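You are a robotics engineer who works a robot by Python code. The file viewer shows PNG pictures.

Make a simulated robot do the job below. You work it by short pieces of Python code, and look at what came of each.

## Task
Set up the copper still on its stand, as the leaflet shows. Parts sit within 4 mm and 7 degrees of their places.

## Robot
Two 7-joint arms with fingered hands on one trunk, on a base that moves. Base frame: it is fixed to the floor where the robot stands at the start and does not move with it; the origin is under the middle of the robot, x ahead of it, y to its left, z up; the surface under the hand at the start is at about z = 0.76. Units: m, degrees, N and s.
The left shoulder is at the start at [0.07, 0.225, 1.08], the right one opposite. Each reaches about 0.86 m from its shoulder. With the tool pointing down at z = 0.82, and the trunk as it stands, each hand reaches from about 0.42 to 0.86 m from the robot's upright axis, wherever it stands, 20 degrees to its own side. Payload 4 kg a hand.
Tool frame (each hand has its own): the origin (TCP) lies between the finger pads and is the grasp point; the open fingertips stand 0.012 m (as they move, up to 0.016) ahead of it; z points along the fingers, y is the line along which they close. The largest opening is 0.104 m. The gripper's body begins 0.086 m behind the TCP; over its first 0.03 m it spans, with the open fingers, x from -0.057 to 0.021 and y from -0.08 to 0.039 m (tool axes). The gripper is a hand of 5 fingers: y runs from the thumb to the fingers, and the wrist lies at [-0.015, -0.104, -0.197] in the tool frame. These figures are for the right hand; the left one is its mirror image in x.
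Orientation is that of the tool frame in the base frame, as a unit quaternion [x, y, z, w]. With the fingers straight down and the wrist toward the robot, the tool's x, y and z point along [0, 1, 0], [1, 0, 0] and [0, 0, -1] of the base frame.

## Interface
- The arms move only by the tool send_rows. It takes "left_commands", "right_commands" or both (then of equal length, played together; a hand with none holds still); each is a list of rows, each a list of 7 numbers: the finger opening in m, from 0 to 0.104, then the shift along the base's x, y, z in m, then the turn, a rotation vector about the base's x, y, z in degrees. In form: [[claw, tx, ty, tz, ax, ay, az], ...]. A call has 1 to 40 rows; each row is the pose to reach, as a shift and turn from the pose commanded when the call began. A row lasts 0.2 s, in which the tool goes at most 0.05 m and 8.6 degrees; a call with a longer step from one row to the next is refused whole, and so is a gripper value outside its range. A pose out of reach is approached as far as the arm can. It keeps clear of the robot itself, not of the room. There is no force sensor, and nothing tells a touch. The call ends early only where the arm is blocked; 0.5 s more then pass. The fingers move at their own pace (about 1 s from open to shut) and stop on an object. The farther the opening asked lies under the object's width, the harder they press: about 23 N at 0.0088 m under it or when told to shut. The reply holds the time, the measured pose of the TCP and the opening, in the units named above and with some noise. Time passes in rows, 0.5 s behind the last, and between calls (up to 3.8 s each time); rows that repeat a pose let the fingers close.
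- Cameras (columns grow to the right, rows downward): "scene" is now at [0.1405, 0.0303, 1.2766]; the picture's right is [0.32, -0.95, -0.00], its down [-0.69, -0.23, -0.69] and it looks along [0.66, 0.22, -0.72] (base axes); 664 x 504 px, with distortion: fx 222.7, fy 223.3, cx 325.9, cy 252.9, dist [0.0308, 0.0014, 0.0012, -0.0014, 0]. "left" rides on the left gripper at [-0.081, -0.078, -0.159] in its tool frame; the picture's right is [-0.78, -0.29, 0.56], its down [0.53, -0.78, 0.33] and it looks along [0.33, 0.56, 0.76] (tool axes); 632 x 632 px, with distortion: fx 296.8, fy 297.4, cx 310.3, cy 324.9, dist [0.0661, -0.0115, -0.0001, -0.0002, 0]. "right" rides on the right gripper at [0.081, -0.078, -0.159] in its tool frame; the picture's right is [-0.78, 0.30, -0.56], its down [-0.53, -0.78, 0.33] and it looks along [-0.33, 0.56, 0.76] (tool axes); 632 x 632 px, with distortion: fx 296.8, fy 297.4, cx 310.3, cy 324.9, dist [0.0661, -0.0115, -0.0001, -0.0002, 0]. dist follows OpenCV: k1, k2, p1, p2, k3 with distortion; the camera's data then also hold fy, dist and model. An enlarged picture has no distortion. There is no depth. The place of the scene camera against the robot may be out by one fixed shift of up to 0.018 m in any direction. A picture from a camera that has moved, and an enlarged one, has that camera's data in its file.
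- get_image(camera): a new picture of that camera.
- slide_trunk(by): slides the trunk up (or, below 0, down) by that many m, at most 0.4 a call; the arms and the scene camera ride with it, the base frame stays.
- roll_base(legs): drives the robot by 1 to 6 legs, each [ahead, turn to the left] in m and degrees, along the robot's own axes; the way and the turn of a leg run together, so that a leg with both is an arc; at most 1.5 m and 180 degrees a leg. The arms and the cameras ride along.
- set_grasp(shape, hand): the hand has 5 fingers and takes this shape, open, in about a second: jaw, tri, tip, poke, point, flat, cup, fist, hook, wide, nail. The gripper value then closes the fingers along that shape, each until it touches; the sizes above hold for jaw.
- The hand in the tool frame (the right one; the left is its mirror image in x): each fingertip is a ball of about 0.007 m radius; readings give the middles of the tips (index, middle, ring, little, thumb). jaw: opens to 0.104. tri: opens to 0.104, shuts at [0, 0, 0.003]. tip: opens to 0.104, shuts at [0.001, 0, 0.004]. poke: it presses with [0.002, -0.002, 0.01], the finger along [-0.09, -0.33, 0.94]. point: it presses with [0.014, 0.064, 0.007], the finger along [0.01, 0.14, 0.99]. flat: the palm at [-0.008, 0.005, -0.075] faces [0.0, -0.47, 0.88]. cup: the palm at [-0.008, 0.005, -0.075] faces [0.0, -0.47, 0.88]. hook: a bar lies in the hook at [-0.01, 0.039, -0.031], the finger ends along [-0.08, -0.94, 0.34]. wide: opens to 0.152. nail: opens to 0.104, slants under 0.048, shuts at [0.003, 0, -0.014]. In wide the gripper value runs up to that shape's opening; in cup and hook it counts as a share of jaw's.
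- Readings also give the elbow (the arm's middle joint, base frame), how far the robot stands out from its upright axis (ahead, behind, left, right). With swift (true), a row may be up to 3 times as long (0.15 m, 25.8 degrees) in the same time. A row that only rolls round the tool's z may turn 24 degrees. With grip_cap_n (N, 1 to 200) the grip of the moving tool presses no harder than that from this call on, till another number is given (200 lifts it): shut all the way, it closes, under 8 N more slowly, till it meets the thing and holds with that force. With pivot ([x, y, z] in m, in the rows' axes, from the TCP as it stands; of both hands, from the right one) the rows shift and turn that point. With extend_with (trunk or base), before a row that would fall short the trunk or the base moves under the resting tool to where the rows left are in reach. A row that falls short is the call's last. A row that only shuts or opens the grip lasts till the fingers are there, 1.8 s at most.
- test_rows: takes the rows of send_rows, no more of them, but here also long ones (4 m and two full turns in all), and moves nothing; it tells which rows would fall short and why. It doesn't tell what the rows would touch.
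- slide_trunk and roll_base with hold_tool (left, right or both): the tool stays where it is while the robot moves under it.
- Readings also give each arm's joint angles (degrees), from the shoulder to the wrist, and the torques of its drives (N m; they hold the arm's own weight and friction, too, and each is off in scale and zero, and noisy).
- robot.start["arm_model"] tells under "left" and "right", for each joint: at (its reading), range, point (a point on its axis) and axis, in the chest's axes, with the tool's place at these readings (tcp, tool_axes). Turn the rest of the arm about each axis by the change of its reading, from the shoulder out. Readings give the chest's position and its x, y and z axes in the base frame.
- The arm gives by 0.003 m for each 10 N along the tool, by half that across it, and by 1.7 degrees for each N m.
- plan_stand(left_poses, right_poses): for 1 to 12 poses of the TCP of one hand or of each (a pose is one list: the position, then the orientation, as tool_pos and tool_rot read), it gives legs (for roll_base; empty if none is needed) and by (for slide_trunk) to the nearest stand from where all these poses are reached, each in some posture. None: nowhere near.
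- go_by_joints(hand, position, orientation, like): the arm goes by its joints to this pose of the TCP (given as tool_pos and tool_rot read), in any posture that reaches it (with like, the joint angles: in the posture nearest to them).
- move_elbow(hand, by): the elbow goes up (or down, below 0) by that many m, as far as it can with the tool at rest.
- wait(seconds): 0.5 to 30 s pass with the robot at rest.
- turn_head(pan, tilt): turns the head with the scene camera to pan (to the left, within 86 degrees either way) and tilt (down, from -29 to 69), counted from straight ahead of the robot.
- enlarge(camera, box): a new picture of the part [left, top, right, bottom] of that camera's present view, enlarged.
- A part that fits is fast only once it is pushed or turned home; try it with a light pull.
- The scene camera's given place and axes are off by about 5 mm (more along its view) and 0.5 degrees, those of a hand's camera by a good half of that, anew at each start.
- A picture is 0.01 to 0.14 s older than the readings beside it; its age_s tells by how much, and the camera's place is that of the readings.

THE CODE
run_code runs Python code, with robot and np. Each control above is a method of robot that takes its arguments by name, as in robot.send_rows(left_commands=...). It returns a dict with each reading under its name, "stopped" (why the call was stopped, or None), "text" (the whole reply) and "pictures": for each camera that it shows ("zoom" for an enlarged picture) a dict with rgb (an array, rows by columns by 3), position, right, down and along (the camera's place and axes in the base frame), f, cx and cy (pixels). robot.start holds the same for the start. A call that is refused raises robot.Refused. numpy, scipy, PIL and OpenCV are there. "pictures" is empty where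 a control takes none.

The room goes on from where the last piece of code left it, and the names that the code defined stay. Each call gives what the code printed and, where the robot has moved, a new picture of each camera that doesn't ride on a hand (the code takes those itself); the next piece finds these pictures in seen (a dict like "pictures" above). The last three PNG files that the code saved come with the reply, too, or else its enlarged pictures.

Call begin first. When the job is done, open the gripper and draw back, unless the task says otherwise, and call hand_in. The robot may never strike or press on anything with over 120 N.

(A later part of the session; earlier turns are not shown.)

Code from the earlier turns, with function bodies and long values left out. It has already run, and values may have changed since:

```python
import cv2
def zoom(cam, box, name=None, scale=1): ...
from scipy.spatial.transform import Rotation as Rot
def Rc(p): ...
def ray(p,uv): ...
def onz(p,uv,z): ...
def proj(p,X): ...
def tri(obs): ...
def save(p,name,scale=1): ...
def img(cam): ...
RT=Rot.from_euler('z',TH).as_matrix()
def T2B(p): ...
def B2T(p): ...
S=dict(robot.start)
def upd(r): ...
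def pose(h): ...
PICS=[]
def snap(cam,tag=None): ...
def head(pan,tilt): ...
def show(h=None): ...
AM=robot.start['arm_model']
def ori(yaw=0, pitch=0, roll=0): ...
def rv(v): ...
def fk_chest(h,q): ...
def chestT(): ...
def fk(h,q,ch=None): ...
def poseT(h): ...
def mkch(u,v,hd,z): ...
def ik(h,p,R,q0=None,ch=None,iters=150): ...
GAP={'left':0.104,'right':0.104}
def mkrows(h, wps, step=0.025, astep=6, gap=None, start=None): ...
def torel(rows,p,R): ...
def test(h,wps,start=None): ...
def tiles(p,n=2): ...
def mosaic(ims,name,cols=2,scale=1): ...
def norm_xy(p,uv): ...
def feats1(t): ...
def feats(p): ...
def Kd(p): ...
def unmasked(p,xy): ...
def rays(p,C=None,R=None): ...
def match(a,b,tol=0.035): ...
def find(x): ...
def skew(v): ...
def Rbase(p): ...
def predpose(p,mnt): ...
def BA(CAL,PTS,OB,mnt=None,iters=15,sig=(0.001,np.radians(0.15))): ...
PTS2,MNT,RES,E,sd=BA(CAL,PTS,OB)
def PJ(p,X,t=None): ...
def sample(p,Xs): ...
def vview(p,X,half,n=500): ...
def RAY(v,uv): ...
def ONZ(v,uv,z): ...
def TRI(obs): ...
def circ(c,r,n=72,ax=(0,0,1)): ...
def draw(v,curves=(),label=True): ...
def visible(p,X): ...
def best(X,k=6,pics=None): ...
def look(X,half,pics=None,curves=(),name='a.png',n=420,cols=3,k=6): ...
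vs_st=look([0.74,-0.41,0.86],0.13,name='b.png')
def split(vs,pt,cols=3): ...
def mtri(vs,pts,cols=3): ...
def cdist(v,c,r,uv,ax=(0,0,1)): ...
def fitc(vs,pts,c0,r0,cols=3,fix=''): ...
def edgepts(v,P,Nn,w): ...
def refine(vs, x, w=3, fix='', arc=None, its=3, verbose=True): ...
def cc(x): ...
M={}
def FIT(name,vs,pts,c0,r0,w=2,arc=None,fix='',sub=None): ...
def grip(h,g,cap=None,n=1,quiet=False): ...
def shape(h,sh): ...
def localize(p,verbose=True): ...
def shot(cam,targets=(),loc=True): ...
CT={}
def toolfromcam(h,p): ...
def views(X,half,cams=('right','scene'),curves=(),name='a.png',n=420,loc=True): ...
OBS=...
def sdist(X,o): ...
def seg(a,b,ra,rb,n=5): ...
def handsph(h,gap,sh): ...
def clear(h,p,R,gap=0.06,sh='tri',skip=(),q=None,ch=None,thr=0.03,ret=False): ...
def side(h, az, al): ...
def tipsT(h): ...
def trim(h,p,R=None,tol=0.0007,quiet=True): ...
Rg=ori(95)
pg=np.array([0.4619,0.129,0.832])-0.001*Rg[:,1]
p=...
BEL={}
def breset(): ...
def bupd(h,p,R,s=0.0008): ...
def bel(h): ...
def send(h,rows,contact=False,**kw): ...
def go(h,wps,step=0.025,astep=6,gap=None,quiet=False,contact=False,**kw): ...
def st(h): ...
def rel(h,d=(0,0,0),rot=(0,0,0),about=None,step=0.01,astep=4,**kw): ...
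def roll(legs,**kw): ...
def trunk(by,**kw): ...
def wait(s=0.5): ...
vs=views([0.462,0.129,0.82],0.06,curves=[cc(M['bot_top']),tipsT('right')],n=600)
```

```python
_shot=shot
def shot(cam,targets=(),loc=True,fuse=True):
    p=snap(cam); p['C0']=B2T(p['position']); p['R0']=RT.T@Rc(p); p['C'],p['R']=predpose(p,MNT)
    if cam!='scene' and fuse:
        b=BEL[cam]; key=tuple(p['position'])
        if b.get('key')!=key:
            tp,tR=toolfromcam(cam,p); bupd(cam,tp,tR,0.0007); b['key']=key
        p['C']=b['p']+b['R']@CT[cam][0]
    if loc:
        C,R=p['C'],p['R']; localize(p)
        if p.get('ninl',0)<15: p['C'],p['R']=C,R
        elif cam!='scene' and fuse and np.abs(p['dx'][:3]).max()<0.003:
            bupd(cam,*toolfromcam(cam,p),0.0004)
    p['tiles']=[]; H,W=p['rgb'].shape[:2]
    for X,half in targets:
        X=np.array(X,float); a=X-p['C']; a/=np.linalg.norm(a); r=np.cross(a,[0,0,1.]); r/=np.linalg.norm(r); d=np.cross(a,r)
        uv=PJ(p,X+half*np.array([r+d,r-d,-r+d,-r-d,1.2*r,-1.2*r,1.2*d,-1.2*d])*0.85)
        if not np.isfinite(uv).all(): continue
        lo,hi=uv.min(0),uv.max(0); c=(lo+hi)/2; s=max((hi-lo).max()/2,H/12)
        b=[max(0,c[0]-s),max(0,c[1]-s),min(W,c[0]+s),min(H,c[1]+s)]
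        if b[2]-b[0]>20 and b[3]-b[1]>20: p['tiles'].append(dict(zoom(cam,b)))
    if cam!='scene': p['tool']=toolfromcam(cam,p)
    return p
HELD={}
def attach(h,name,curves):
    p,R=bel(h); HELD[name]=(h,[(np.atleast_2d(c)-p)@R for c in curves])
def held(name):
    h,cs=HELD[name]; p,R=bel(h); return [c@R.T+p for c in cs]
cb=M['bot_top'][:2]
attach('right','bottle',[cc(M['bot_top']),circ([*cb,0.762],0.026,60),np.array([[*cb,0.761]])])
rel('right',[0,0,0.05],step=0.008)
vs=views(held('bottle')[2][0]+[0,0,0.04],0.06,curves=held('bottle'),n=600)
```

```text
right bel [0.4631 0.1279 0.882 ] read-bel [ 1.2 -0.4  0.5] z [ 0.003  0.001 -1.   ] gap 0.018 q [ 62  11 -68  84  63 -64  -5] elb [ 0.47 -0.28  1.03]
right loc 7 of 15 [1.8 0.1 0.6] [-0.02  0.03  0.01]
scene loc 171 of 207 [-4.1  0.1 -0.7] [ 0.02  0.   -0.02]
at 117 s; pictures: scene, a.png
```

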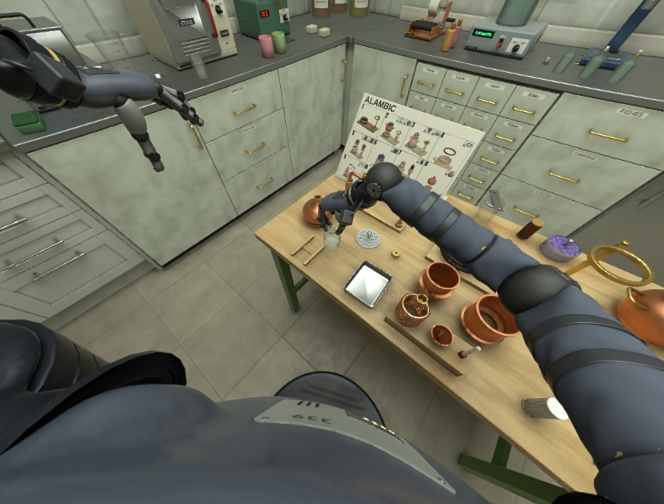

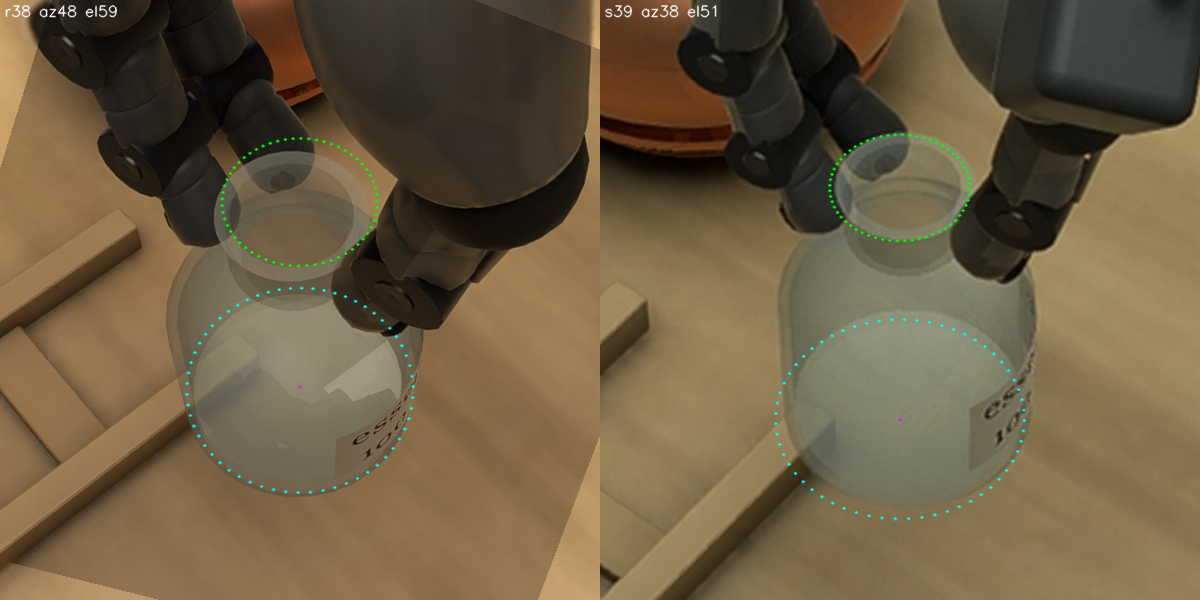

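```python
go('right',[([0.48,0.1,1.07],ori(92))],step=0.025)
roll([[0,-25.5]])
print(test('right',[([0.6,-0.35,1.08],ori(30)),([0.66,-0.55,1.07],ori(-25)),([0.69,-0.555,0.9],ori(-25)),([0.69,-0.555,0.83],ori(-25))]))
clear('right',np.array([0.69,-0.555,0.832]),ori(-25),0.05,thr=0.06)
clear('right',np.array([0.69,-0.555,0.793]),side('right',10,45),0.08,thr=0.05,ch=mkch(0.029,-0.198,0.9,1.25))
head(-15,50)
```

```text
right bel [0.4805 0.1012 1.0699] read-bel [ 0.3  0.8 -0.1] z [-0.002  0.003 -1.   ] gap 0.0168 q [ 79  12 -58  88  75 -82   2] elb [ 0.51 -0.28  1.12]
left T [0.4847 0.1927 1.1284] z [ 0.252 -0.042 -0.967] y [ 0.951 -0.176  0.255] gap 0.1038 q [78.4, 97.6, -55.3, 123.4, 88.1, -59.0, 19.9] elb [0.072 0.354 1.191]
right T [ 0.5668 -0.1234  1.0696] z [-0.     0.004 -1.   ] y [0.397 0.918 0.004] gap 0.0171 q [79.0, 12.3, -57.8, 87.8, 75.0, -81.6, 2.3] elb [ 0.419 -0.475  1.12 ]
base T [ 0.0282 -0.1983] 0.4 chest z 1.1746 clock 121.4
every row is in reach
right fingertips at the last pose, as now bent (base frame): [[0.855, -0.272, 0.827], [0.852, -0.289, 0.827], [0.833, -0.304, 0.896], [0.83, -0.316, 0.902], [0.821, -0.278, 0.828]]
ik err 0.0000 0.0 [ 56.  46. -61.  79.  36. -67.  59.] elb [ 0.31 -0.65  1.05] [(27, 'ring', 'cam'), (35, 'pot', 'fing2'), (58, 'poth', 'fing'), (60, 'table', 'fing')]
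ik err 0.0000 0.0 [ 16.   7.   2.  73. -33. -47. 108.] elb [ 0.21 -0.46  0.94] [(15, 'table', 'fing2'), (16, 'board', 'fing'), (47, 'pot', 'fing'), (47, 'wfilter', 'fore')]
at 123 s; pictures: scene
```

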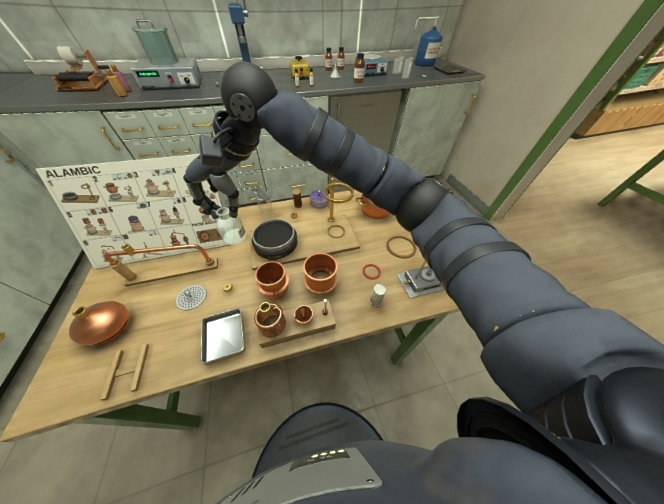

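```python
def place_pose(name,k,target,R):
    h,cs=HELD[name]; return np.array(target)-R@cs[k].mean(0)
Rp=ori(-25); spot=np.array([0.678,-0.553,0.761])
pp=place_pose('bottle',2,spot,Rp)
go('right',[([0.6,-0.35,1.08],ori(30)),([0.66,-0.55,1.07],Rp),(pp+[0,0,0.04],Rp)],step=0.025)
go('right',[(pp+[0,0,0.008],Rp)],step=0.01)
vs=views(held('bottle')[2][0]+[0,0,0.04],0.06,curves=held('bottle'),n=600)
```

```text
right bel [ 0.6765 -0.5533  0.8706] read-bel [-0.2 -0.1 -0.4] z [ 0.001  0.001 -1.   ] gap 0.0172 q [ 56  49 -58  86  37 -73  59] elb [ 0.3  -0.66  1.05]
right bel [ 0.6766 -0.5535  0.8395] read-bel [-0.6 -0.5 -0.1] z [ 0. -0. -1.] gap 0.0172 q [ 54  48 -60  83  36 -69  60] elb [ 0.29 -0.66  1.05]
right few matches 9
scene loc 285 of 372 [-0.7  0.5  0.2] [-0.    0.02  0.01]
at 130 s; pictures: scene, a.png
```

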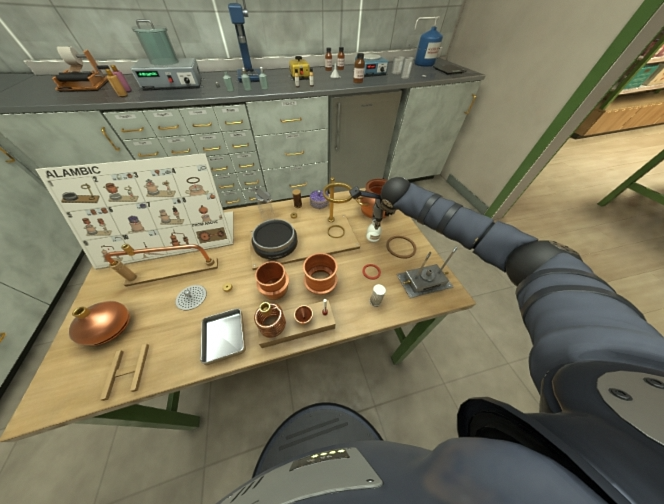

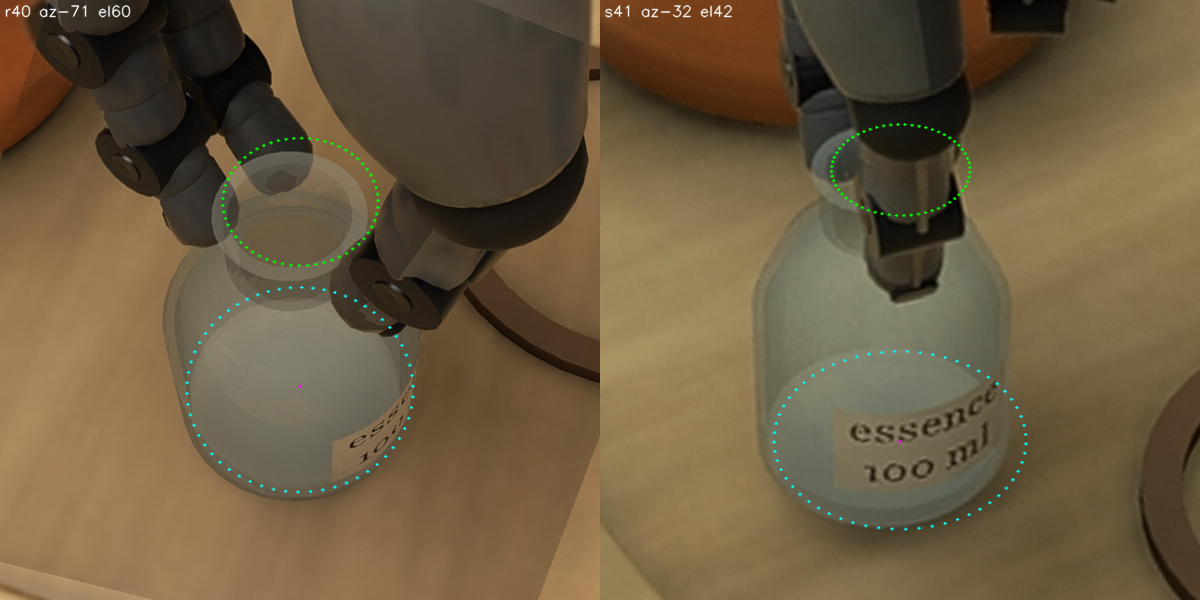

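```python
rel('right',[0,0,-0.008],step=0.003,contact=True)
grip('right',0.03); grip('right',0.055)
rel('right',[0,0,0.05],step=0.012)
cb=np.array([0.679,-0.550])
vs=views([*cb,0.80],0.06,curves=[circ([*cb,0.8356],0.0134)],n=600)
```

```text
right bel [ 0.6764 -0.5527  0.8324] read-bel [ 0.2 -0.2  0.6] z [-0.001  0.    -1.   ] gap 0.0178 q [ 54  48 -60  83  35 -68  60] elb [ 0.29 -0.66  1.04]
gap 0.0317 [[0.0082, 0.0221, 0.0041], [-0.0092, 0.0215, 0.0035], [-0.0258, -0.0075, -0.0563], [-0.0369, -0.0083, -0.0631], [0.0007, -0.0233, 0.0032]]
gap 0.0524 [[0.0081, 0.0338, 0.0046], [-0.0082, 0.0342, 0.0045], [-0.0258, -0.0075, -0.0563], [-0.0366, -0.0076, -0.0617], [0.0001, -0.035, 0.0026]]
right bel [ 0.6765 -0.5532  0.8829] read-bel [ 0.3 -0.9  1.1] z [ 0.001  0.    -1.   ] gap 0.0528 q [ 57  50 -57  86  38 -74  58] elb [ 0.3  -0.66  1.06]
right loc 13 of 25 [-1.1  0.4 -0.3] [-0.05 -0.02  0.  ]
scene loc 280 of 365 [-0.6  0.7 -0. ] [0.01 0.02 0.  ]
at 135 s; pictures: scene, a.png
```

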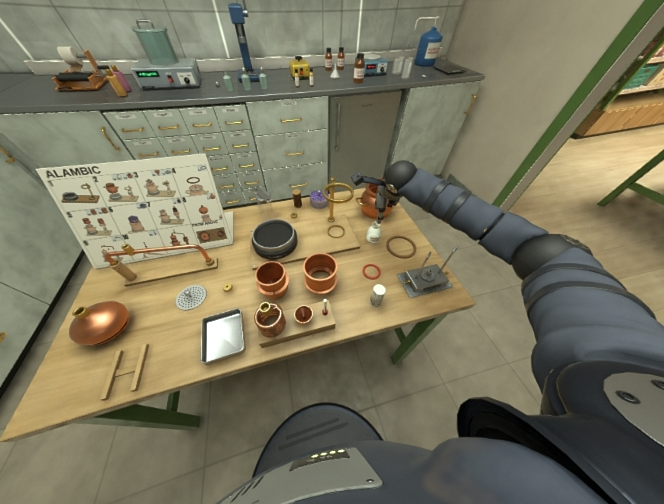

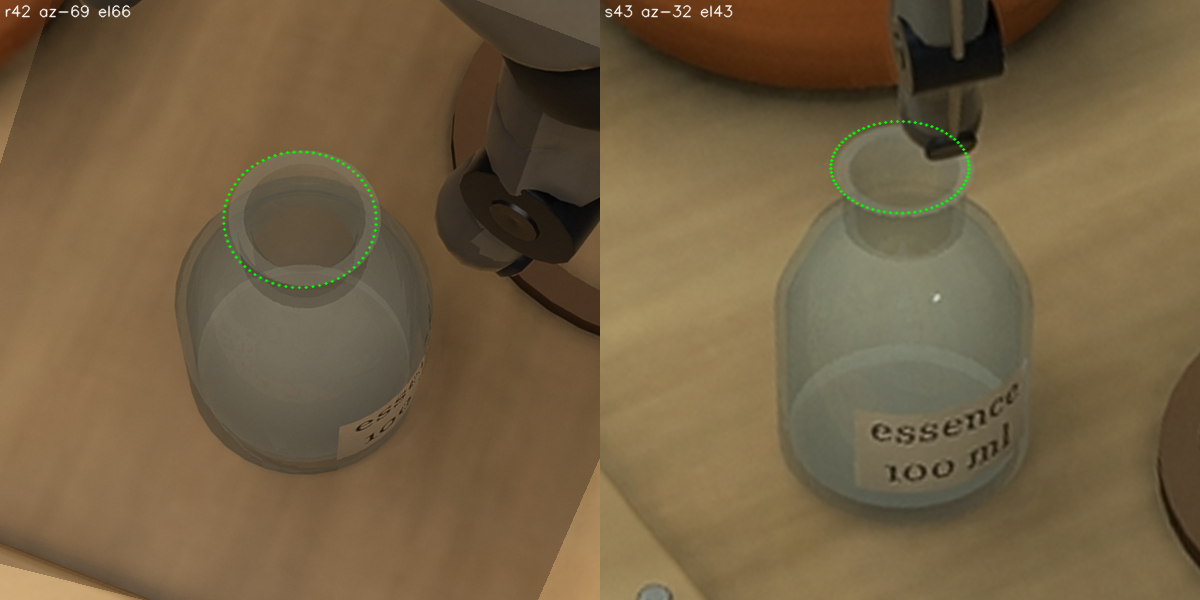

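```python
b2=refine(vs,[0.6782,-0.5507,0.8356,0.0134],w=3,fix='zr'); cb=b2[:2]
OBS['bottle']=(*cb,0.026,0.76,0.836)
def chk(h,wps,gap=0.06,sh='tri',skip=(),thr=0.04,ch=None,start=None,q=None,load=None):
    rows=mkrows(h,wps,0.03,10,start=start or bel(h)); q=S[h+'_joint angles'] if q is None else q; worst={}; me=0
    for i,(g,p,R) in enumerate(rows):
        q,e,ea=ik(h,p,R,q0=q,ch=ch,iters=45); me=max(me,e)
        out,_,_=clear(h,p,R,gap,sh,skip,q=q,ch=ch,thr=thr,ret=True)
        if load:
            X=np.vstack(HELD[load][1])@R.T+p
            for n,o in OBS.items():
                if n in skip: continue
                d=sdist(X,np.array(o)).min()
                if d<thr: out.append((round(d*1000),n,'LOAD'))
        for d,n,k in out:
            if d<worst.get((n,k),(1e9,))[0]: worst[n,k]=(d,i)
    print('rows',len(rows),'ik err %.4f'%me,'q',q.round(0),sorted([(v[0],k[0],k[1],v[1]) for k,v in worst.items()]))
go('right',[([0.65,-0.555,0.96],ori(-15))],step=0.02)
trunk(0.075)
Rs=side('right',12,45); pgs=np.array([*cb,0.789])-0.004*Rs[:,2]
grip('right',0.085)
w=[([0.60,-0.545,1.0],Rs),(pgs-0.085*Rs[:,2],Rs),(pgs,Rs)]
chk('right',w,0.085,skip=['bottle']); print(test('right',w))
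```

```text
ref [ 0.6783 -0.5505  0.8356  0.0134] inl 0.54
right bel [ 0.6499 -0.5554  0.9592] read-bel [-0.1 -0.6 -1. ] z [ 0.    -0.002 -1.   ] gap 0.0528 q [ 62  57 -55  95  49 -77  48] elb [ 0.28 -0.69  1.09]
left T [0.4844 0.1917 1.2028] z [ 0.252 -0.042 -0.967] y [ 0.951 -0.176  0.255] gap 0.1038 q [77.4, 97.7, -54.1, 123.3, 88.3, -59.0, 19.8] elb [0.069 0.354 1.267]
right T [ 0.651  -0.5559  1.0321] z [ 0.    -0.004 -1.   ] y [ 0.966 -0.259  0.001] gap 0.0528 q [62.6, 57.0, -55.2, 95.3, 49.0, -76.9, 47.9] elb [ 0.277 -0.692  1.169]
base T [ 0.0282 -0.1983] 0.4 chest z 1.248 clock 138.3
gap 0.0835 [[0.0092, 0.0495, 0.0041], [-0.0084, 0.0506, 0.0035], [-0.0258, -0.0075, -0.0563], [-0.0366, -0.0076, -0.0617], [-0.0003, -0.0505, 0.0029]]
rows 17 ik err 0.0000 q [ 14.   8.   0.  77. -30. -47. 107.] [(11, 'board', 'fing', 16), (14, 'table', 'fing2', 16), (20, 'rods', 'palm', 13)]
every row is in reach
right fingertips at the last pose, as now bent (base frame): [[0.859, -0.316, 0.795], [0.85, -0.323, 0.783], [0.773, -0.305, 0.814], [0.762, -0.311, 0.81], [0.8, -0.237, 0.79]]
at 139 s; pictures: scene
```

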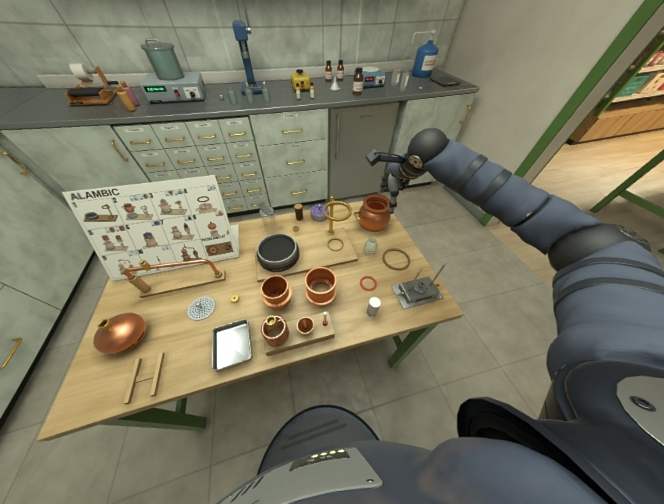

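```python
ah=np.array([np.cos(np.radians(12)),np.sin(np.radians(12)),0])
w=[([0.64,-0.55,1.0],Rs),(pgs-0.025*ah+[0,0,0.09],Rs),(pgs-0.015*ah+[0,0,0.02],Rs),(pgs,Rs)]
chk('right',w,0.085,skip=['bottle'])
go('right',w[:1],step=0.02)
go('right',w[1:2],step=0.02)
clear('right',*bel('right'),0.085,q=S['right_joint angles'],thr=0.08)
vs=views([*cb,0.83],0.12,curves=[cc(b2)],n=600)
```

```text
rows 16 ik err 0.0000 q [ 14.   9.  -1.  77. -30. -48. 109.] [(11, 'board', 'fing', 15), (14, 'table', 'fing2', 15)]
right bel [ 0.6391 -0.5505  1.0018] read-bel [-0.4 -0.2  0.7] z [ 0.691  0.15  -0.707] gap 0.0838 q [ 37  54 -45 112   9 -86 136] elb [ 0.23 -0.68  1.09]
right bel [ 0.6505 -0.5555  0.8814] read-bel [-0.4  0.7 -0.4] z [ 0.691  0.149 -0.707] gap 0.0838 q [ 30  48 -51  97  -2 -72 144] elb [ 0.23 -0.66  1.06]
Traceback (most recent call last):
  File "code39", line 7, in <module>
    clear('right',*bel('right'),0.085,q=S['right_joint angles'],thr=0.08)
    ~~~~~^^^^^^^^^^^^^^^^^^^^^^^^^^^^^^^^^^^^^^^^^^^^^^^^^^^^^^^^^^^^^^^^
  File "code27", line 97, in clear
    print('ik err %.4f %.1f'%(e,ea),q.round(0),'elb',pts[3].round(2),out)
                                    ^^^^^^^
AttributeError: 'list' object has no attribute 'round'. Did you mean: 'count'?
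at 144 s; pictures: scene
```

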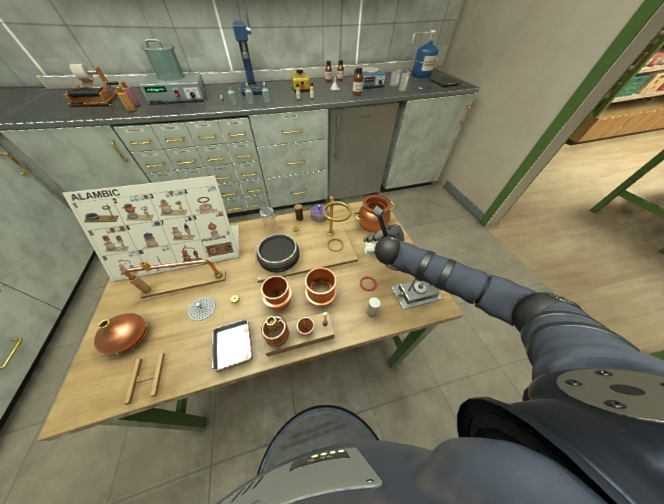

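```python
def now(h,sh='tri',thr=0.06,skip=()):
    clear(h,*bel(h),max(S[h+'_finger_gap'],0.0),sh,skip,q=np.array(S[h+'_joint angles']),thr=thr)
now('right')
vs=views([*cb,0.83],0.12,curves=[cc(b2)],n=600); save(vs[0]['pic'],'b.png')
```

```text
ik err 0.0000 0.0 [ 30.  48. -51.  97.  -2. -72. 144.] elb [ 0.23 -0.66  1.06] [(41, 'bottle', 'fing2'), (56, 'rods', 'palm')]
right loc 10 of 24 [-0.3  1.8  0.1] [ 0.   -0.01  0.02]
scene loc 239 of 316 [-0.7  0.4 -0.1] [0.   0.01 0.01]
at 144 s; pictures: a.png, b.png
```

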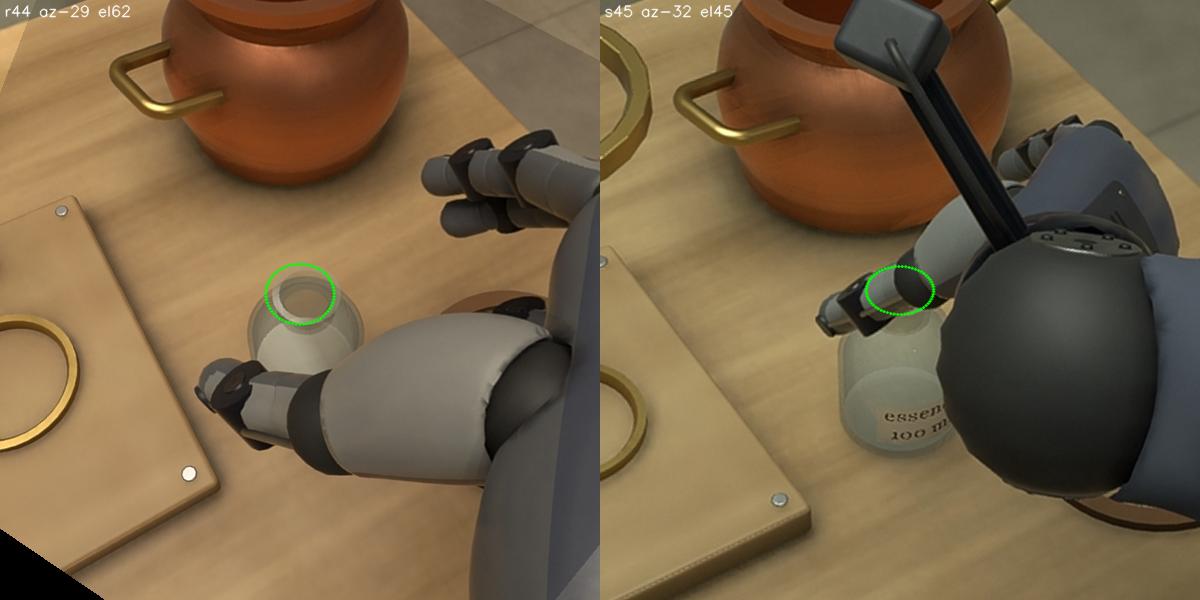

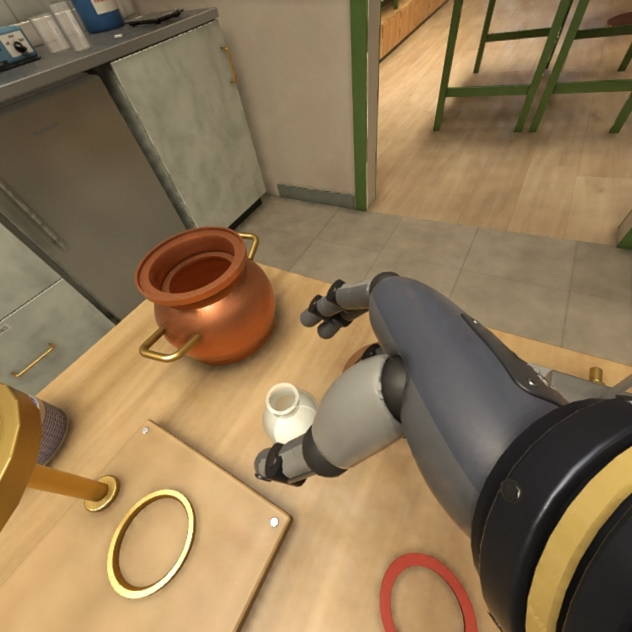

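```python
from scipy.optimize import minimize
def grads(v,sig):
    k=('gr',sig)
    if k not in v:
        im=v['rgb'].astype(np.float32); im=np.log(im+25)*100
        b=cv2.GaussianBlur(im,(0,0),sig); v[k]=(cv2.Sobel(b,cv2.CV_32F,1,0)*sig/8,cv2.Sobel(b,cv2.CV_32F,0,1)*sig/8)
    return v[k]
def ctang(c):
    t=np.roll(c,-1,0)-np.roll(c,1,0)
    if np.linalg.norm(c[0]-c[-1])>2.5*np.linalg.norm(c[1]-c[0]): t[0]=c[1]-c[0]; t[-1]=c[-1]-c[-2]
    return t/np.linalg.norm(t,axis=1)[:,None]
def escore(vs,X,Tn,sig,cap=6):
    s=0
    for v in vs:
        P=PJ(v,X); T=PJ(v,X+Tn*1e-4)-P; T/=np.linalg.norm(T,axis=1)[:,None]+1e-12; P=np.nan_to_num(P,nan=-50).astype(np.float32)
        gx,gy=grads(v,sig); x0=np.floor(P).astype(int); fr=P-x0; H,W=gx.shape[:2]; ok=(x0[:,0]>=1)&(x0[:,1]>=1)&(x0[:,0]<W-2)&(x0[:,1]<H-2)
        x0=x0[ok];fr=fr[ok];T=T[ok]
        def bl(g): return (g[x0[:,1],x0[:,0]]*(1-fr[:,:1])+g[x0[:,1],x0[:,0]+1]*fr[:,:1])*(1-fr[:,1:])+(g[x0[:,1]+1,x0[:,0]]*(1-fr[:,:1])+g[x0[:,1]+1,x0[:,0]+1]*fr[:,:1])*fr[:,1:]
        a,b=bl(gx),bl(gy); gn=np.linalg.norm(a*T[:,1:]-b*T[:,:1],axis=1); gt=np.linalg.norm(a*T[:,:1]+b*T[:,1:],axis=1)
        g=np.maximum(gn-gt,0); s+=(g/(g+cap)).sum()
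    return s/len(X)/len(vs)
def fitrigid(vs,curves,free='uv',rng=0.004,about=None,prior=None,verbose=True):
    X=np.vstack(curves); Tn=np.vstack([ctang(c) for c in curves]); c0=X.mean(0) if about is None else np.array(about)
    idx=['uvzabc'.index(k) for k in free]; sc=np.array([1e-3]*3+[np.radians(1)]*3)
    def full(y): x=np.zeros(6); x[idx]=y; return x*sc
    def f(y,sig):
        x=full(y); Q=rv(x[3:]); s=escore(vs,(X-c0)@Q.T+c0+x[:3],Tn@Q.T,sig)
        return -s+(0 if prior is None else 0.004*((y/np.array(prior))**2).sum())
    g=np.arange(-rng,rng+1e-9,0.0005)*1000; y=np.zeros(len(idx))
    if rng>0:
        cand=[np.r_[a,b,np.zeros(len(idx)-2)] for a in g for b in g]; y=min(cand,key=lambda y:f(y,1.6))
    for sig in [1.6,1.0]:
        y=minimize(f,y,args=(sig,),method='Nelder-Mead',options=dict(initial_simplex=np.vstack([y,y+0.4*np.eye(len(y))]),xatol=0.02,fatol=1e-5,maxfev=600)).x
    x=full(y)
    if verbose: print('fit',free,y.round(2),'score %.3f (was %.3f)'%(-f(y,1.0),-f(0*y,1.0)))
    Q=rv(x[3:]); return x,(lambda P:(np.array(P)-c0)@Q.T+c0+x[:3])
def anchor(h,v,curves,free='uv',prior=None,rng=0.004):
    x,_=fitrigid([v],curves,free,rng,prior=prior); p=v['pic']; p['C']=p['C']-x[:3]; v['C']=p['C']
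    if h in BEL:
        tp,tR=toolfromcam(h,p); BEL[h]['p']=tp; BEL[h]['R']=tR; BEL[h]['var']=0.0003**2; p['tool']=(tp,tR)
    return x
def C2(x,n=60): return circ(x[:3],x[3],n)
M['bring_out']=refine(vs_st[:2]+vs_st[3:],[0.7325,-0.4235,0.7812,0.033],w=2,fix='uvz',arc='far')
SCR=[circ(M[k],0.0032,12) for k in ['scrFL','scrBL','scrFR','scrBR']]
BRING=[C2(M['bring_in']),C2(M['bring_out'])]
def botc(c,z0=0.761): return [circ([*c,z0+0.0746],0.0134,40),circ([*c,z0+0.0746],0.0107,40)]
fitrigid(vs[:1],BRING+SCR); fitrigid(vs[:1],botc(cb)); fitrigid(vs[1:],BRING+SCR)
anchor('right',vs[0],BRING+SCR+botc(cb)); st('right')
save(draw(vs[0],BRING+SCR+botc(cb)),'a.png',1.5)
```

```text
ref [ 0.7325 -0.4235  0.7812  0.033 ] inl 0.47
fit uv [ 0.24 -2.04] score 0.372 (was 0.192)
fit uv [-1.37 -2.12] score 0.514 (was 0.255)
fit uv [ 1.06 -0.16] score 0.214 (was 0.170)
fit uv [-0.54 -2.09] score 0.353 (was 0.212)
right bel [ 0.6512 -0.5519  0.8807] read-bel [-1.1 -2.9  0.3] z [ 0.691  0.153 -0.706] gap 0.0838 q [ 30  48 -51  97  -2 -72 144] elb [ 0.23 -0.66  1.06]
at 144 s; pictures: a.png
```

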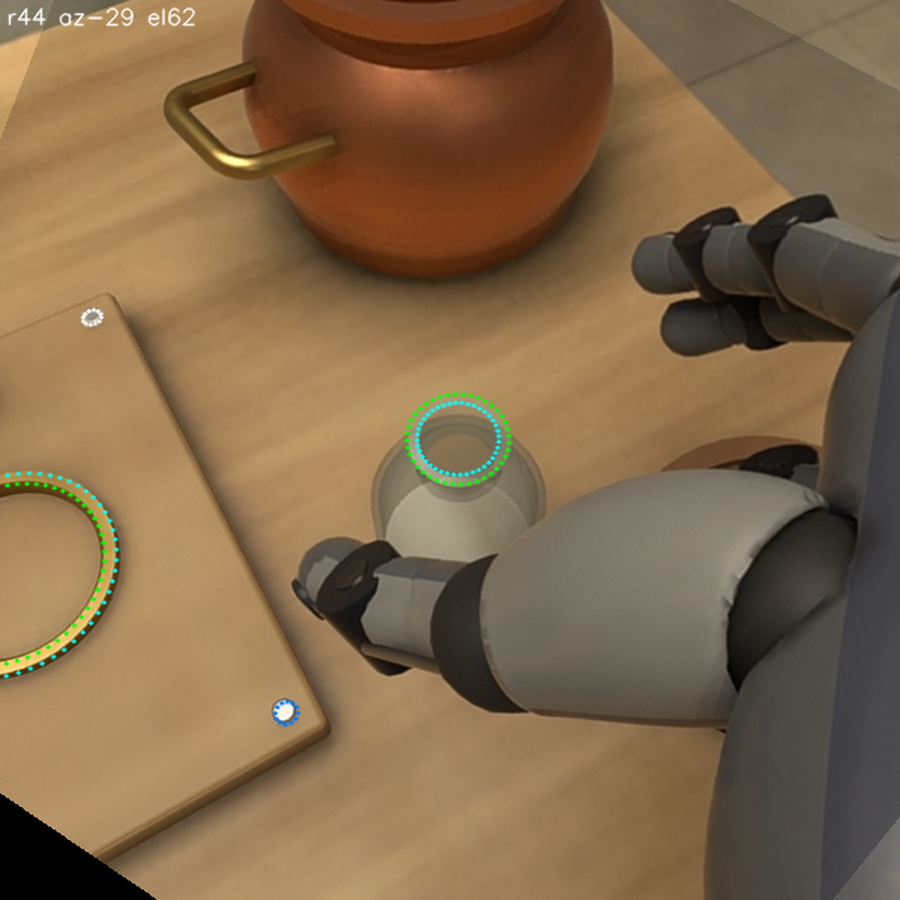

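```python
BIAS={'left':np.zeros(3),'right':np.zeros(3)}; BIASP={'left':None,'right':None}
def rawT(h):
    p,R=pose(h); return B2T(p),RT.T@R
def bias(h):
    if BIASP[h] is None: return np.zeros(3)
    p,R=rawT(h); d=np.linalg.norm(p-BIASP[h][0])+0.2*Rot.from_matrix(R@BIASP[h][1].T).magnitude()
    return BIAS[h]*np.exp(-(d/0.35)**2)
def poseT(h):
    p,R=rawT(h); return p+bias(h),R
def setbias(h,p):
    # p: anchored picture
    C,R=predpose(p,MNT); d1=p['C']-C; d2=p['tool'][0]-rawT(h)[0]
    BIAS[h]=(d1+d2)/2; BIASP[h]=rawT(h); print('bias',(d1*1000).round(1),(d2*1000).round(1))
def anchor(h,v,curves,free='uv',prior=None,rng=0.004):
    x,_=fitrigid([v],curves,free,rng,prior=prior); p=v['pic']; p['C']=p['C']-x[:3]; v['C']=p['C']
    if h in BEL:
        tp,tR=toolfromcam(h,p); BEL[h]['p']=tp; BEL[h]['R']=tR; BEL[h]['var']=0.0003**2; p['tool']=(tp,tR); setbias(h,p)
    return x
def shot(cam,targets=(),loc=True,fuse=True):
    p=snap(cam); p['C0']=B2T(p['position']); p['R0']=RT.T@Rc(p); p['C'],p['R']=predpose(p,MNT)
    if cam!='scene':
        p['C']=p['C']+bias(cam)
        if fuse:
            b=BEL[cam]; key=tuple(p['position'])
            if b.get('key')!=key:
                tp,tR=toolfromcam(cam,p); bupd(cam,tp,tR,0.0008); b['key']=key
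            p['C']=b['p']+p['R']@CT[cam][1].T@CT[cam][0]
    if loc:
        C,R=p['C'],p['R']; localize(p)
        if p.get('ninl',0)<10: p['C'],p['R']=C,R
        elif cam!='scene' and fuse and np.abs(p['dx'][:3]).max()<0.004:
            bupd(cam,*toolfromcam(cam,p),0.0004 if p['ninl']>20 else 0.0007)
    p['tiles']=[]; H,W=p['rgb'].shape[:2]
    for X,half in targets:
        X=np.array(X,float); a=X-p['C']; a/=np.linalg.norm(a); r=np.cross(a,[0,0,1.]); r/=np.linalg.norm(r); d=np.cross(a,r)
        uv=PJ(p,X+half*np.array([r+d,r-d,-r+d,-r-d,1.2*r,-1.2*r,1.2*d,-1.2*d])*0.85)
        if not np.isfinite(uv).all(): continue
        lo,hi=uv.min(0),uv.max(0); c=(lo+hi)/2; s=max((hi-lo).max()/2,H/12)
        b=[max(0,c[0]-s),max(0,c[1]-s),min(W,c[0]+s),min(H,c[1]+s)]
        if b[2]-b[0]>20 and b[3]-b[1]>20: p['tiles'].append(dict(zoom(cam,b)))
    if cam!='scene': p['tool']=toolfromcam(cam,p)
    return p
setbias('right',vs[0]['pic'])
def balls(h,v,idx=(0,1,4),r=0.007):
    p,R=v['pic']['tool'] if v['cam']==h else bel(h); T=np.array(S[h+'_fingertips'])[list(idx)]@R.T+p
    return [circ(t,r,20,t-v['C']) for t in T]
go('right',w[2:],step=0.01)
vs=views([*cb,0.80],0.075,cams=['right'],name=None,n=800)
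anchor('right',vs[0],botc(cb)+SCR[2:3]); st('right')
save(draw(vs[0],botc(cb)+[circ([*cb,0.761],0.026)]+balls('right',vs[0])),'a.png')
```

```text
bias [0.7 0.8 0.7] [ 1.1  2.9 -0.3]
right bel [ 0.6755 -0.5516  0.7918] read-bel [-0.1 -1.  -0. ] z [ 0.691  0.143 -0.709] gap 0.0838 q [ 30  38 -54  77 -11 -60 149] elb [ 0.25 -0.62  1.02]
right few matches 9
fit uv [-0.05  0.07] score 0.355 (was 0.350)
bias [0.8 1.3 0.7] [1.  2.7 0.1]
right bel [ 0.6756 -0.5515  0.7917] read-bel [-0.1 -0.7  0.3] z [ 0.691  0.14  -0.709] gap 0.0838 q [ 30  38 -54  77 -11 -60 149] elb [ 0.25 -0.62  1.02]
at 146 s; pictures: scene, a.png
```

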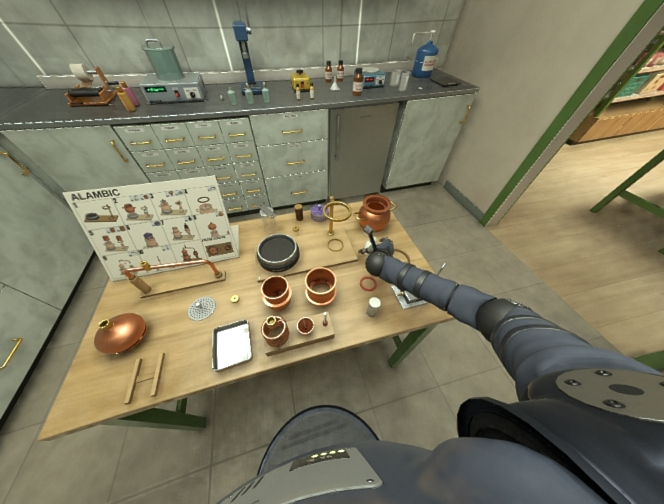

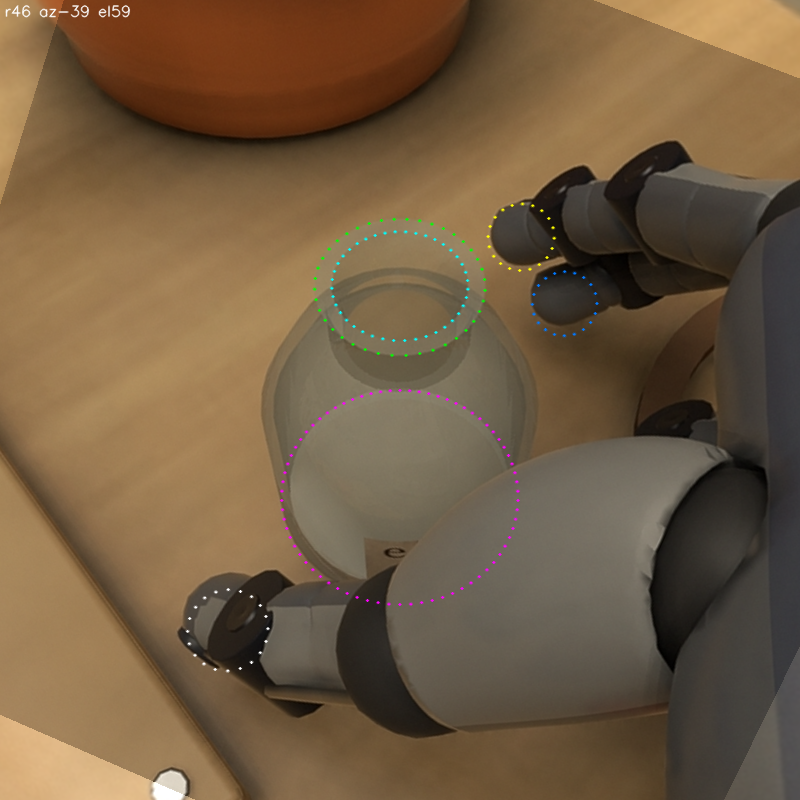

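```python
rel('right',[0,0.0008,0],quiet=True)
grip('right',0.062); grip('right',0.0,cap=12); wait(0.5)
attach('right','bottle',botc(cb)+[circ([*cb,0.7612],0.0255,60),np.array([[*cb,0.761]])])
rel('right',[0,0,0.035],step=0.008)
def held_view(name,half,cams,dz=0,k=-1,n=700,extra=(),loc=True):
    cs=held(name); vs=views(cs[k].mean(0)+[0,0,dz],half,cams=cams,name=None,n=n,loc=loc)
    mosaic([draw(v,heldv(name,v)+list(extra)) for v in vs],'a.png',len(vs)); return vs
def heldv(name,v):
    h,cs=HELD[name]; p,R=v['pic']['tool'] if v['cam']==h else bel(h); return [c@R.T+p for c in cs]
vs=held_view('bottle',0.07,['right','scene'],dz=0.04)
```

```text
gap 0.0636 [[0.0078, 0.0381, 0.0045], [-0.0091, 0.0371, 0.0039], [-0.0244, -0.0077, -0.0548], [-0.0371, -0.0079, -0.0619], [0.0001, -0.0387, 0.003]]
gap 0.0454 [[0.0085, 0.0282, 0.0042], [-0.0092, 0.028, 0.0033], [-0.0253, -0.0073, -0.0568], [-0.0362, -0.0082, -0.0629], [-0.0008, -0.0338, 0.003]]
right bel [ 0.6754 -0.5508  0.8268] read-bel [-0.8  0.4  0.3] z [ 0.691  0.14  -0.709] gap 0.0429 q [ 31  41 -53  83  -7 -65 146] elb [ 0.25 -0.63  1.04]
right few matches 11
scene loc 277 of 348 [-0.2  1.  -0. ] [-0.    0.03 -0.  ]
at 152 s; pictures: scene, a.png
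```

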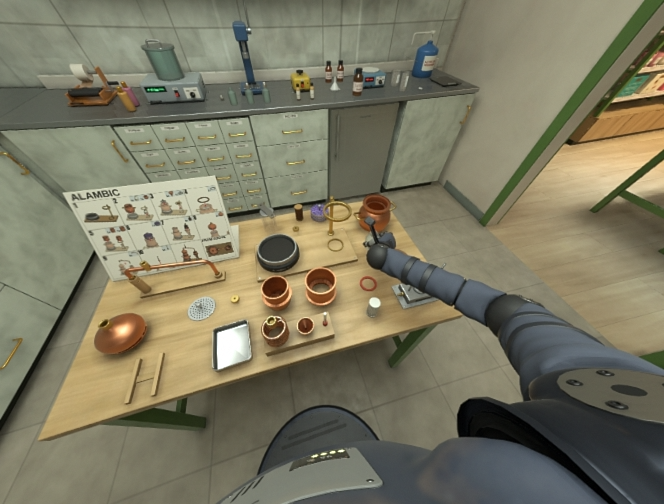

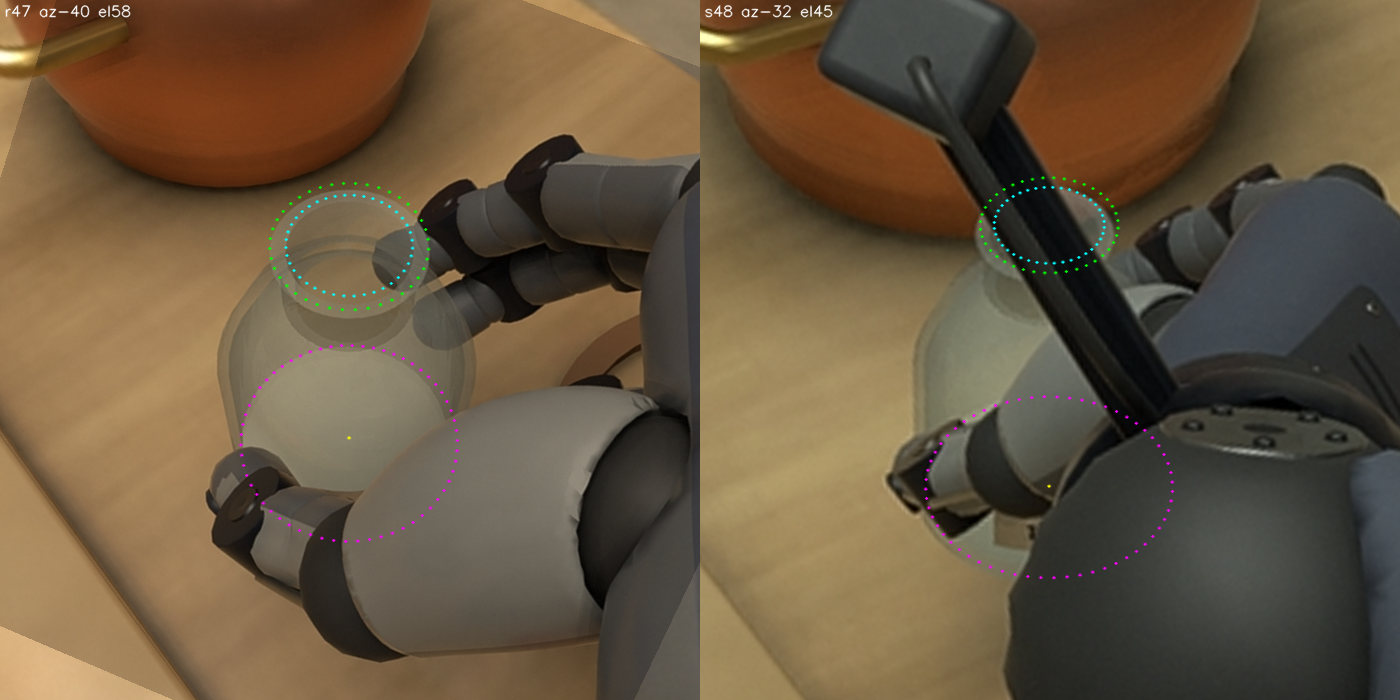

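```python
def refit(name,vs,idx,free='uv',rng=0.004,prior=None,about=None):
    h,cs=HELD[name]; own=[v for v in vs if v['cam']==h]; p,R=own[0]['pic']['tool'] if own else bel(h)
    W=[c@R.T+p for c in cs]; x,F=fitrigid(vs,[W[i] for i in idx],free,rng,prior=prior,about=about)
    HELD[name]=(h,[(F(c)-p)@R for c in W]); return x
refit('bottle',vs[:1],[0,1,2],'uv')
Rt=rv(np.radians([0,0,10]))@bel('right')[1]
tgt=np.array([0.7325,-0.4235,0.776])
pt=place_pose('bottle',3,tgt,Rt)
w=[(pt+[-0.02,-0.04,0.02],Rt),(pt+[0,0,0.02],Rt)]
chk('right',w+[(pt,Rt)],0.05,skip=['bottle'],load='bottle'); print(test('right',w+[(pt,Rt)]))
```

```text
fit uv [-1.22  1.02] score 0.331 (was 0.132)
rows 7 ik err 0.0000 q [ 24.   5. -16.  68. -31. -49. 113.] [(0, 'board', 'LOAD', 6), (14, 'board', 'fing2', 6), (15, 'table', 'LOAD', 6), (23, 'ring', 'palm', 5), (29, 'table', 'fing2', 6), (30, 'col', 'wrist', 6), (32, 'ring', 'cam', 6), (34, 'post', 'LOAD', 5)]
every row is in reach
right fingertips at the last pose, as now bent (base frame): [[0.859, -0.159, 0.81], [0.851, -0.167, 0.798], [0.784, -0.185, 0.836], [0.775, -0.193, 0.831], [0.815, -0.12, 0.804]]
at 152 s; pictures: scene
```

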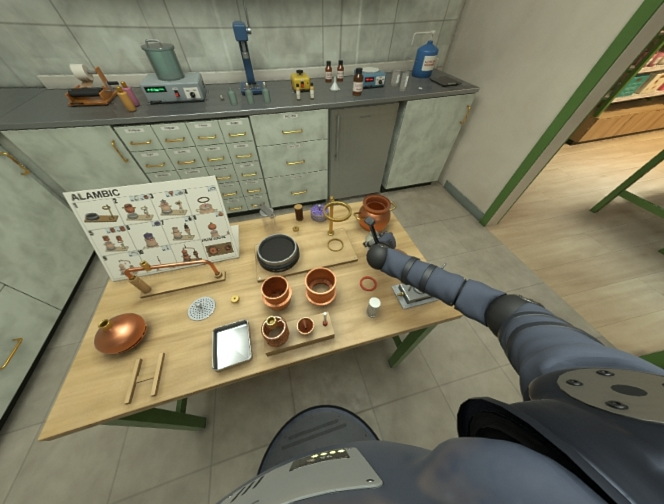

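```python
def allsph(h,p,R,q,gap=0.104,sh='jaw'):
    G=[np.c_[v[:,:3]@R.T+p,v[:,3]] for v in handsph(h,gap,sh).values()]; _,_,pts=fk(h,q)
    return np.vstack(G+[seg(pts[5],pts[3],0.048,0.058,8),seg(pts[3],pts[1],0.058,0.07,6)])
def handgap(A,B): return (np.linalg.norm(A[:,None,:3]-B[None,:,:3],axis=2)-A[:,None,3]-B[None,:,3]).min()
def other(h): return 'left' if h=='right' else 'right'
def obspose(h,C,X,minclr=0.05,top=3,pitches=(0,15,30,45,60),rolls=(-30,-15,0,15,30),maxang=33,oth=None):
    C=np.array(C,float); X=np.array(X,float); res=[]; o=other(h); B=allsph(o,*bel(o),S[o+'_joint angles']) if oth is None else oth
    for yaw in range(-105,106,15):
        for pit in pitches:
            for ro in rolls:
                R=ori(yaw,pit,ro); Rcam=R@CT[h][1]; c=Rcam.T@(X-C)
                if c[2]<=0 or np.degrees(np.arctan2(np.linalg.norm(c[:2]),c[2]))>maxang: continue
                xy=c[:2]/c[2]+0.17*np.array([[0,0],[1,0],[-1,0],[0,1],[0,-1],[.7,.7],[-.7,.7],[.7,-.7],[-.7,-.7]])
                if not unmasked(dict(cam=h,f=296.8,fy=297.4,cx=310.3,cy=324.9,dist=np.array([0.0661,-0.0115,0,0,0])),xy).all(): continue
                res.append((Rot.from_matrix(R@bel(h)[1].T).magnitude(),(yaw,pit,ro),C-R@CT[h][0],R))
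    res.sort(key=lambda r:r[0]); out=[]
    for a,o_,p,R in res[:60]:
        q,e,ea=ik(h,p,R,iters=60)
        if e>0.002 or ea>1: continue
        rng=np.array(AM[h]['range']); mg=np.minimum(q-rng[:,0],rng[:,1]-q).min()
        cl,_,_=clear(h,p,R,0.104,'jaw',q=q,thr=minclr,ret=True); hg=handgap(allsph(h,p,R,q),B)
        if cl or hg<minclr or mg<5: continue
        print(o_,p.round(3),q.round(0),'hand gap %.3f'%hg); out.append((p,R))
        if len(out)>=top: break
    return out
go('right',w,step=0.012); now('right',thr=0.04)
op=obspose('left',[0.68,-0.1,1.03],[0.7325,-0.4235,0.83])
```

```text
right bel [ 0.7316 -0.4256  0.8273] read-bel [ 0.4 -0.4  0.5] z [ 0.656  0.259 -0.709] gap 0.0427 q [ 39  27 -58  72  -9 -62 141] elb [ 0.3  -0.56  1.02]
ik err 0.0000 0.0 [ 39.  27. -58.  72.  -9. -62. 141.] elb [ 0.3  -0.56  1.02] [(22, 'ring', 'palm'), (35, 'board', 'fing2'), (36, 'bottle', 'fing2')]
at 155 s; pictures: scene
```

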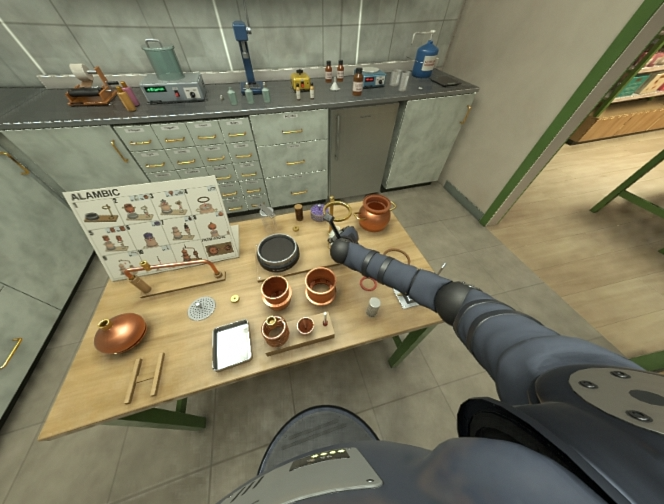

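```python
del OBS['bottle']
for C in [[0.6,-0.08,1.06],[0.62,-0.05,1.1],[0.55,-0.1,1.08]]:
    print(C); op=obspose('left',C,[0.7325,-0.4235,0.83],maxang=40,minclr=0.045,top=2)
```

```text
[0.6, -0.08, 1.06]
(-30, 15, -30) [ 0.699 -0.148  0.91 ] [ 54.  25. -59.  61.  99. -38. -19.] hand gap 0.185
(-45, 15, -15) [ 0.709 -0.138  0.914] [ 59.  23. -61.  57.  96. -44. -32.] hand gap 0.183
[0.62, -0.05, 1.1]
(-45, 0, -30) [ 0.667 -0.111  0.924] [ 62.  22. -58.  50. 100. -65. -24.] hand gap 0.192
(-75, 30, 15) [ 0.768 -0.147  1.025] [ 63.  18. -48.  50. 104. -50. -75.] hand gap 0.176
[0.55, -0.1, 1.08]
(-30, 15, -15) [ 0.671 -0.128  0.934] [ 60.  36. -73.  84.  67. -32.  17.] hand gap 0.184
(-30, 0, -15) [ 0.634 -0.107  0.908] [ 60.  36. -71.  84.  70. -48.  18.] hand gap 0.206
at 155 s; pictures: none, as the robot has not moved
```

```python
OBL=(np.array([0.68,-0.125,0.96]),ori(-33,17,-17))
w=[([0.6,0.0,1.1],ori(-25,15,-10)),OBL]
chk('left',w,0.104,'jaw',thr=0.06); print(test('left',w))
go('left',w,step=0.03); now('left','jaw')
vs=held_view('bottle',0.065,['right','left'],dz=0.025,extra=BRING)
```

```text
rows 16 ik err 0.0000 q [ 56.  34. -60.  81.  76. -38.   2.] []
every row is in reach
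left fingertips at the last pose, as now bent (base frame): [[0.734, 0.103, 0.977], [0.74, 0.118, 0.971], [0.745, 0.135, 0.971], [0.743, 0.155, 0.983], [0.626, 0.133, 0.942]]
left bel [ 0.6799 -0.1247  0.9621] read-bel [-0.   0.1  0.8] z [ 0.077 -0.399 -0.914] gap 0.1038 q [ 61  36 -69  81  80 -34   4] elb [0.35 0.21 1.12]
ik err 0.0000 0.0 [ 61.  36. -69.  81.  80. -34.   4.] elb [0.34 0.21 1.12] []
right loc 10 of 18 [-2.2  0.7 -0.6] [ 0.1  -0.01  0.04]
left loc 86 of 125 [0.7 1.6 0.3] [-0.04  0.07 -0.03]
at 159 s; pictures: scene, a.png
```

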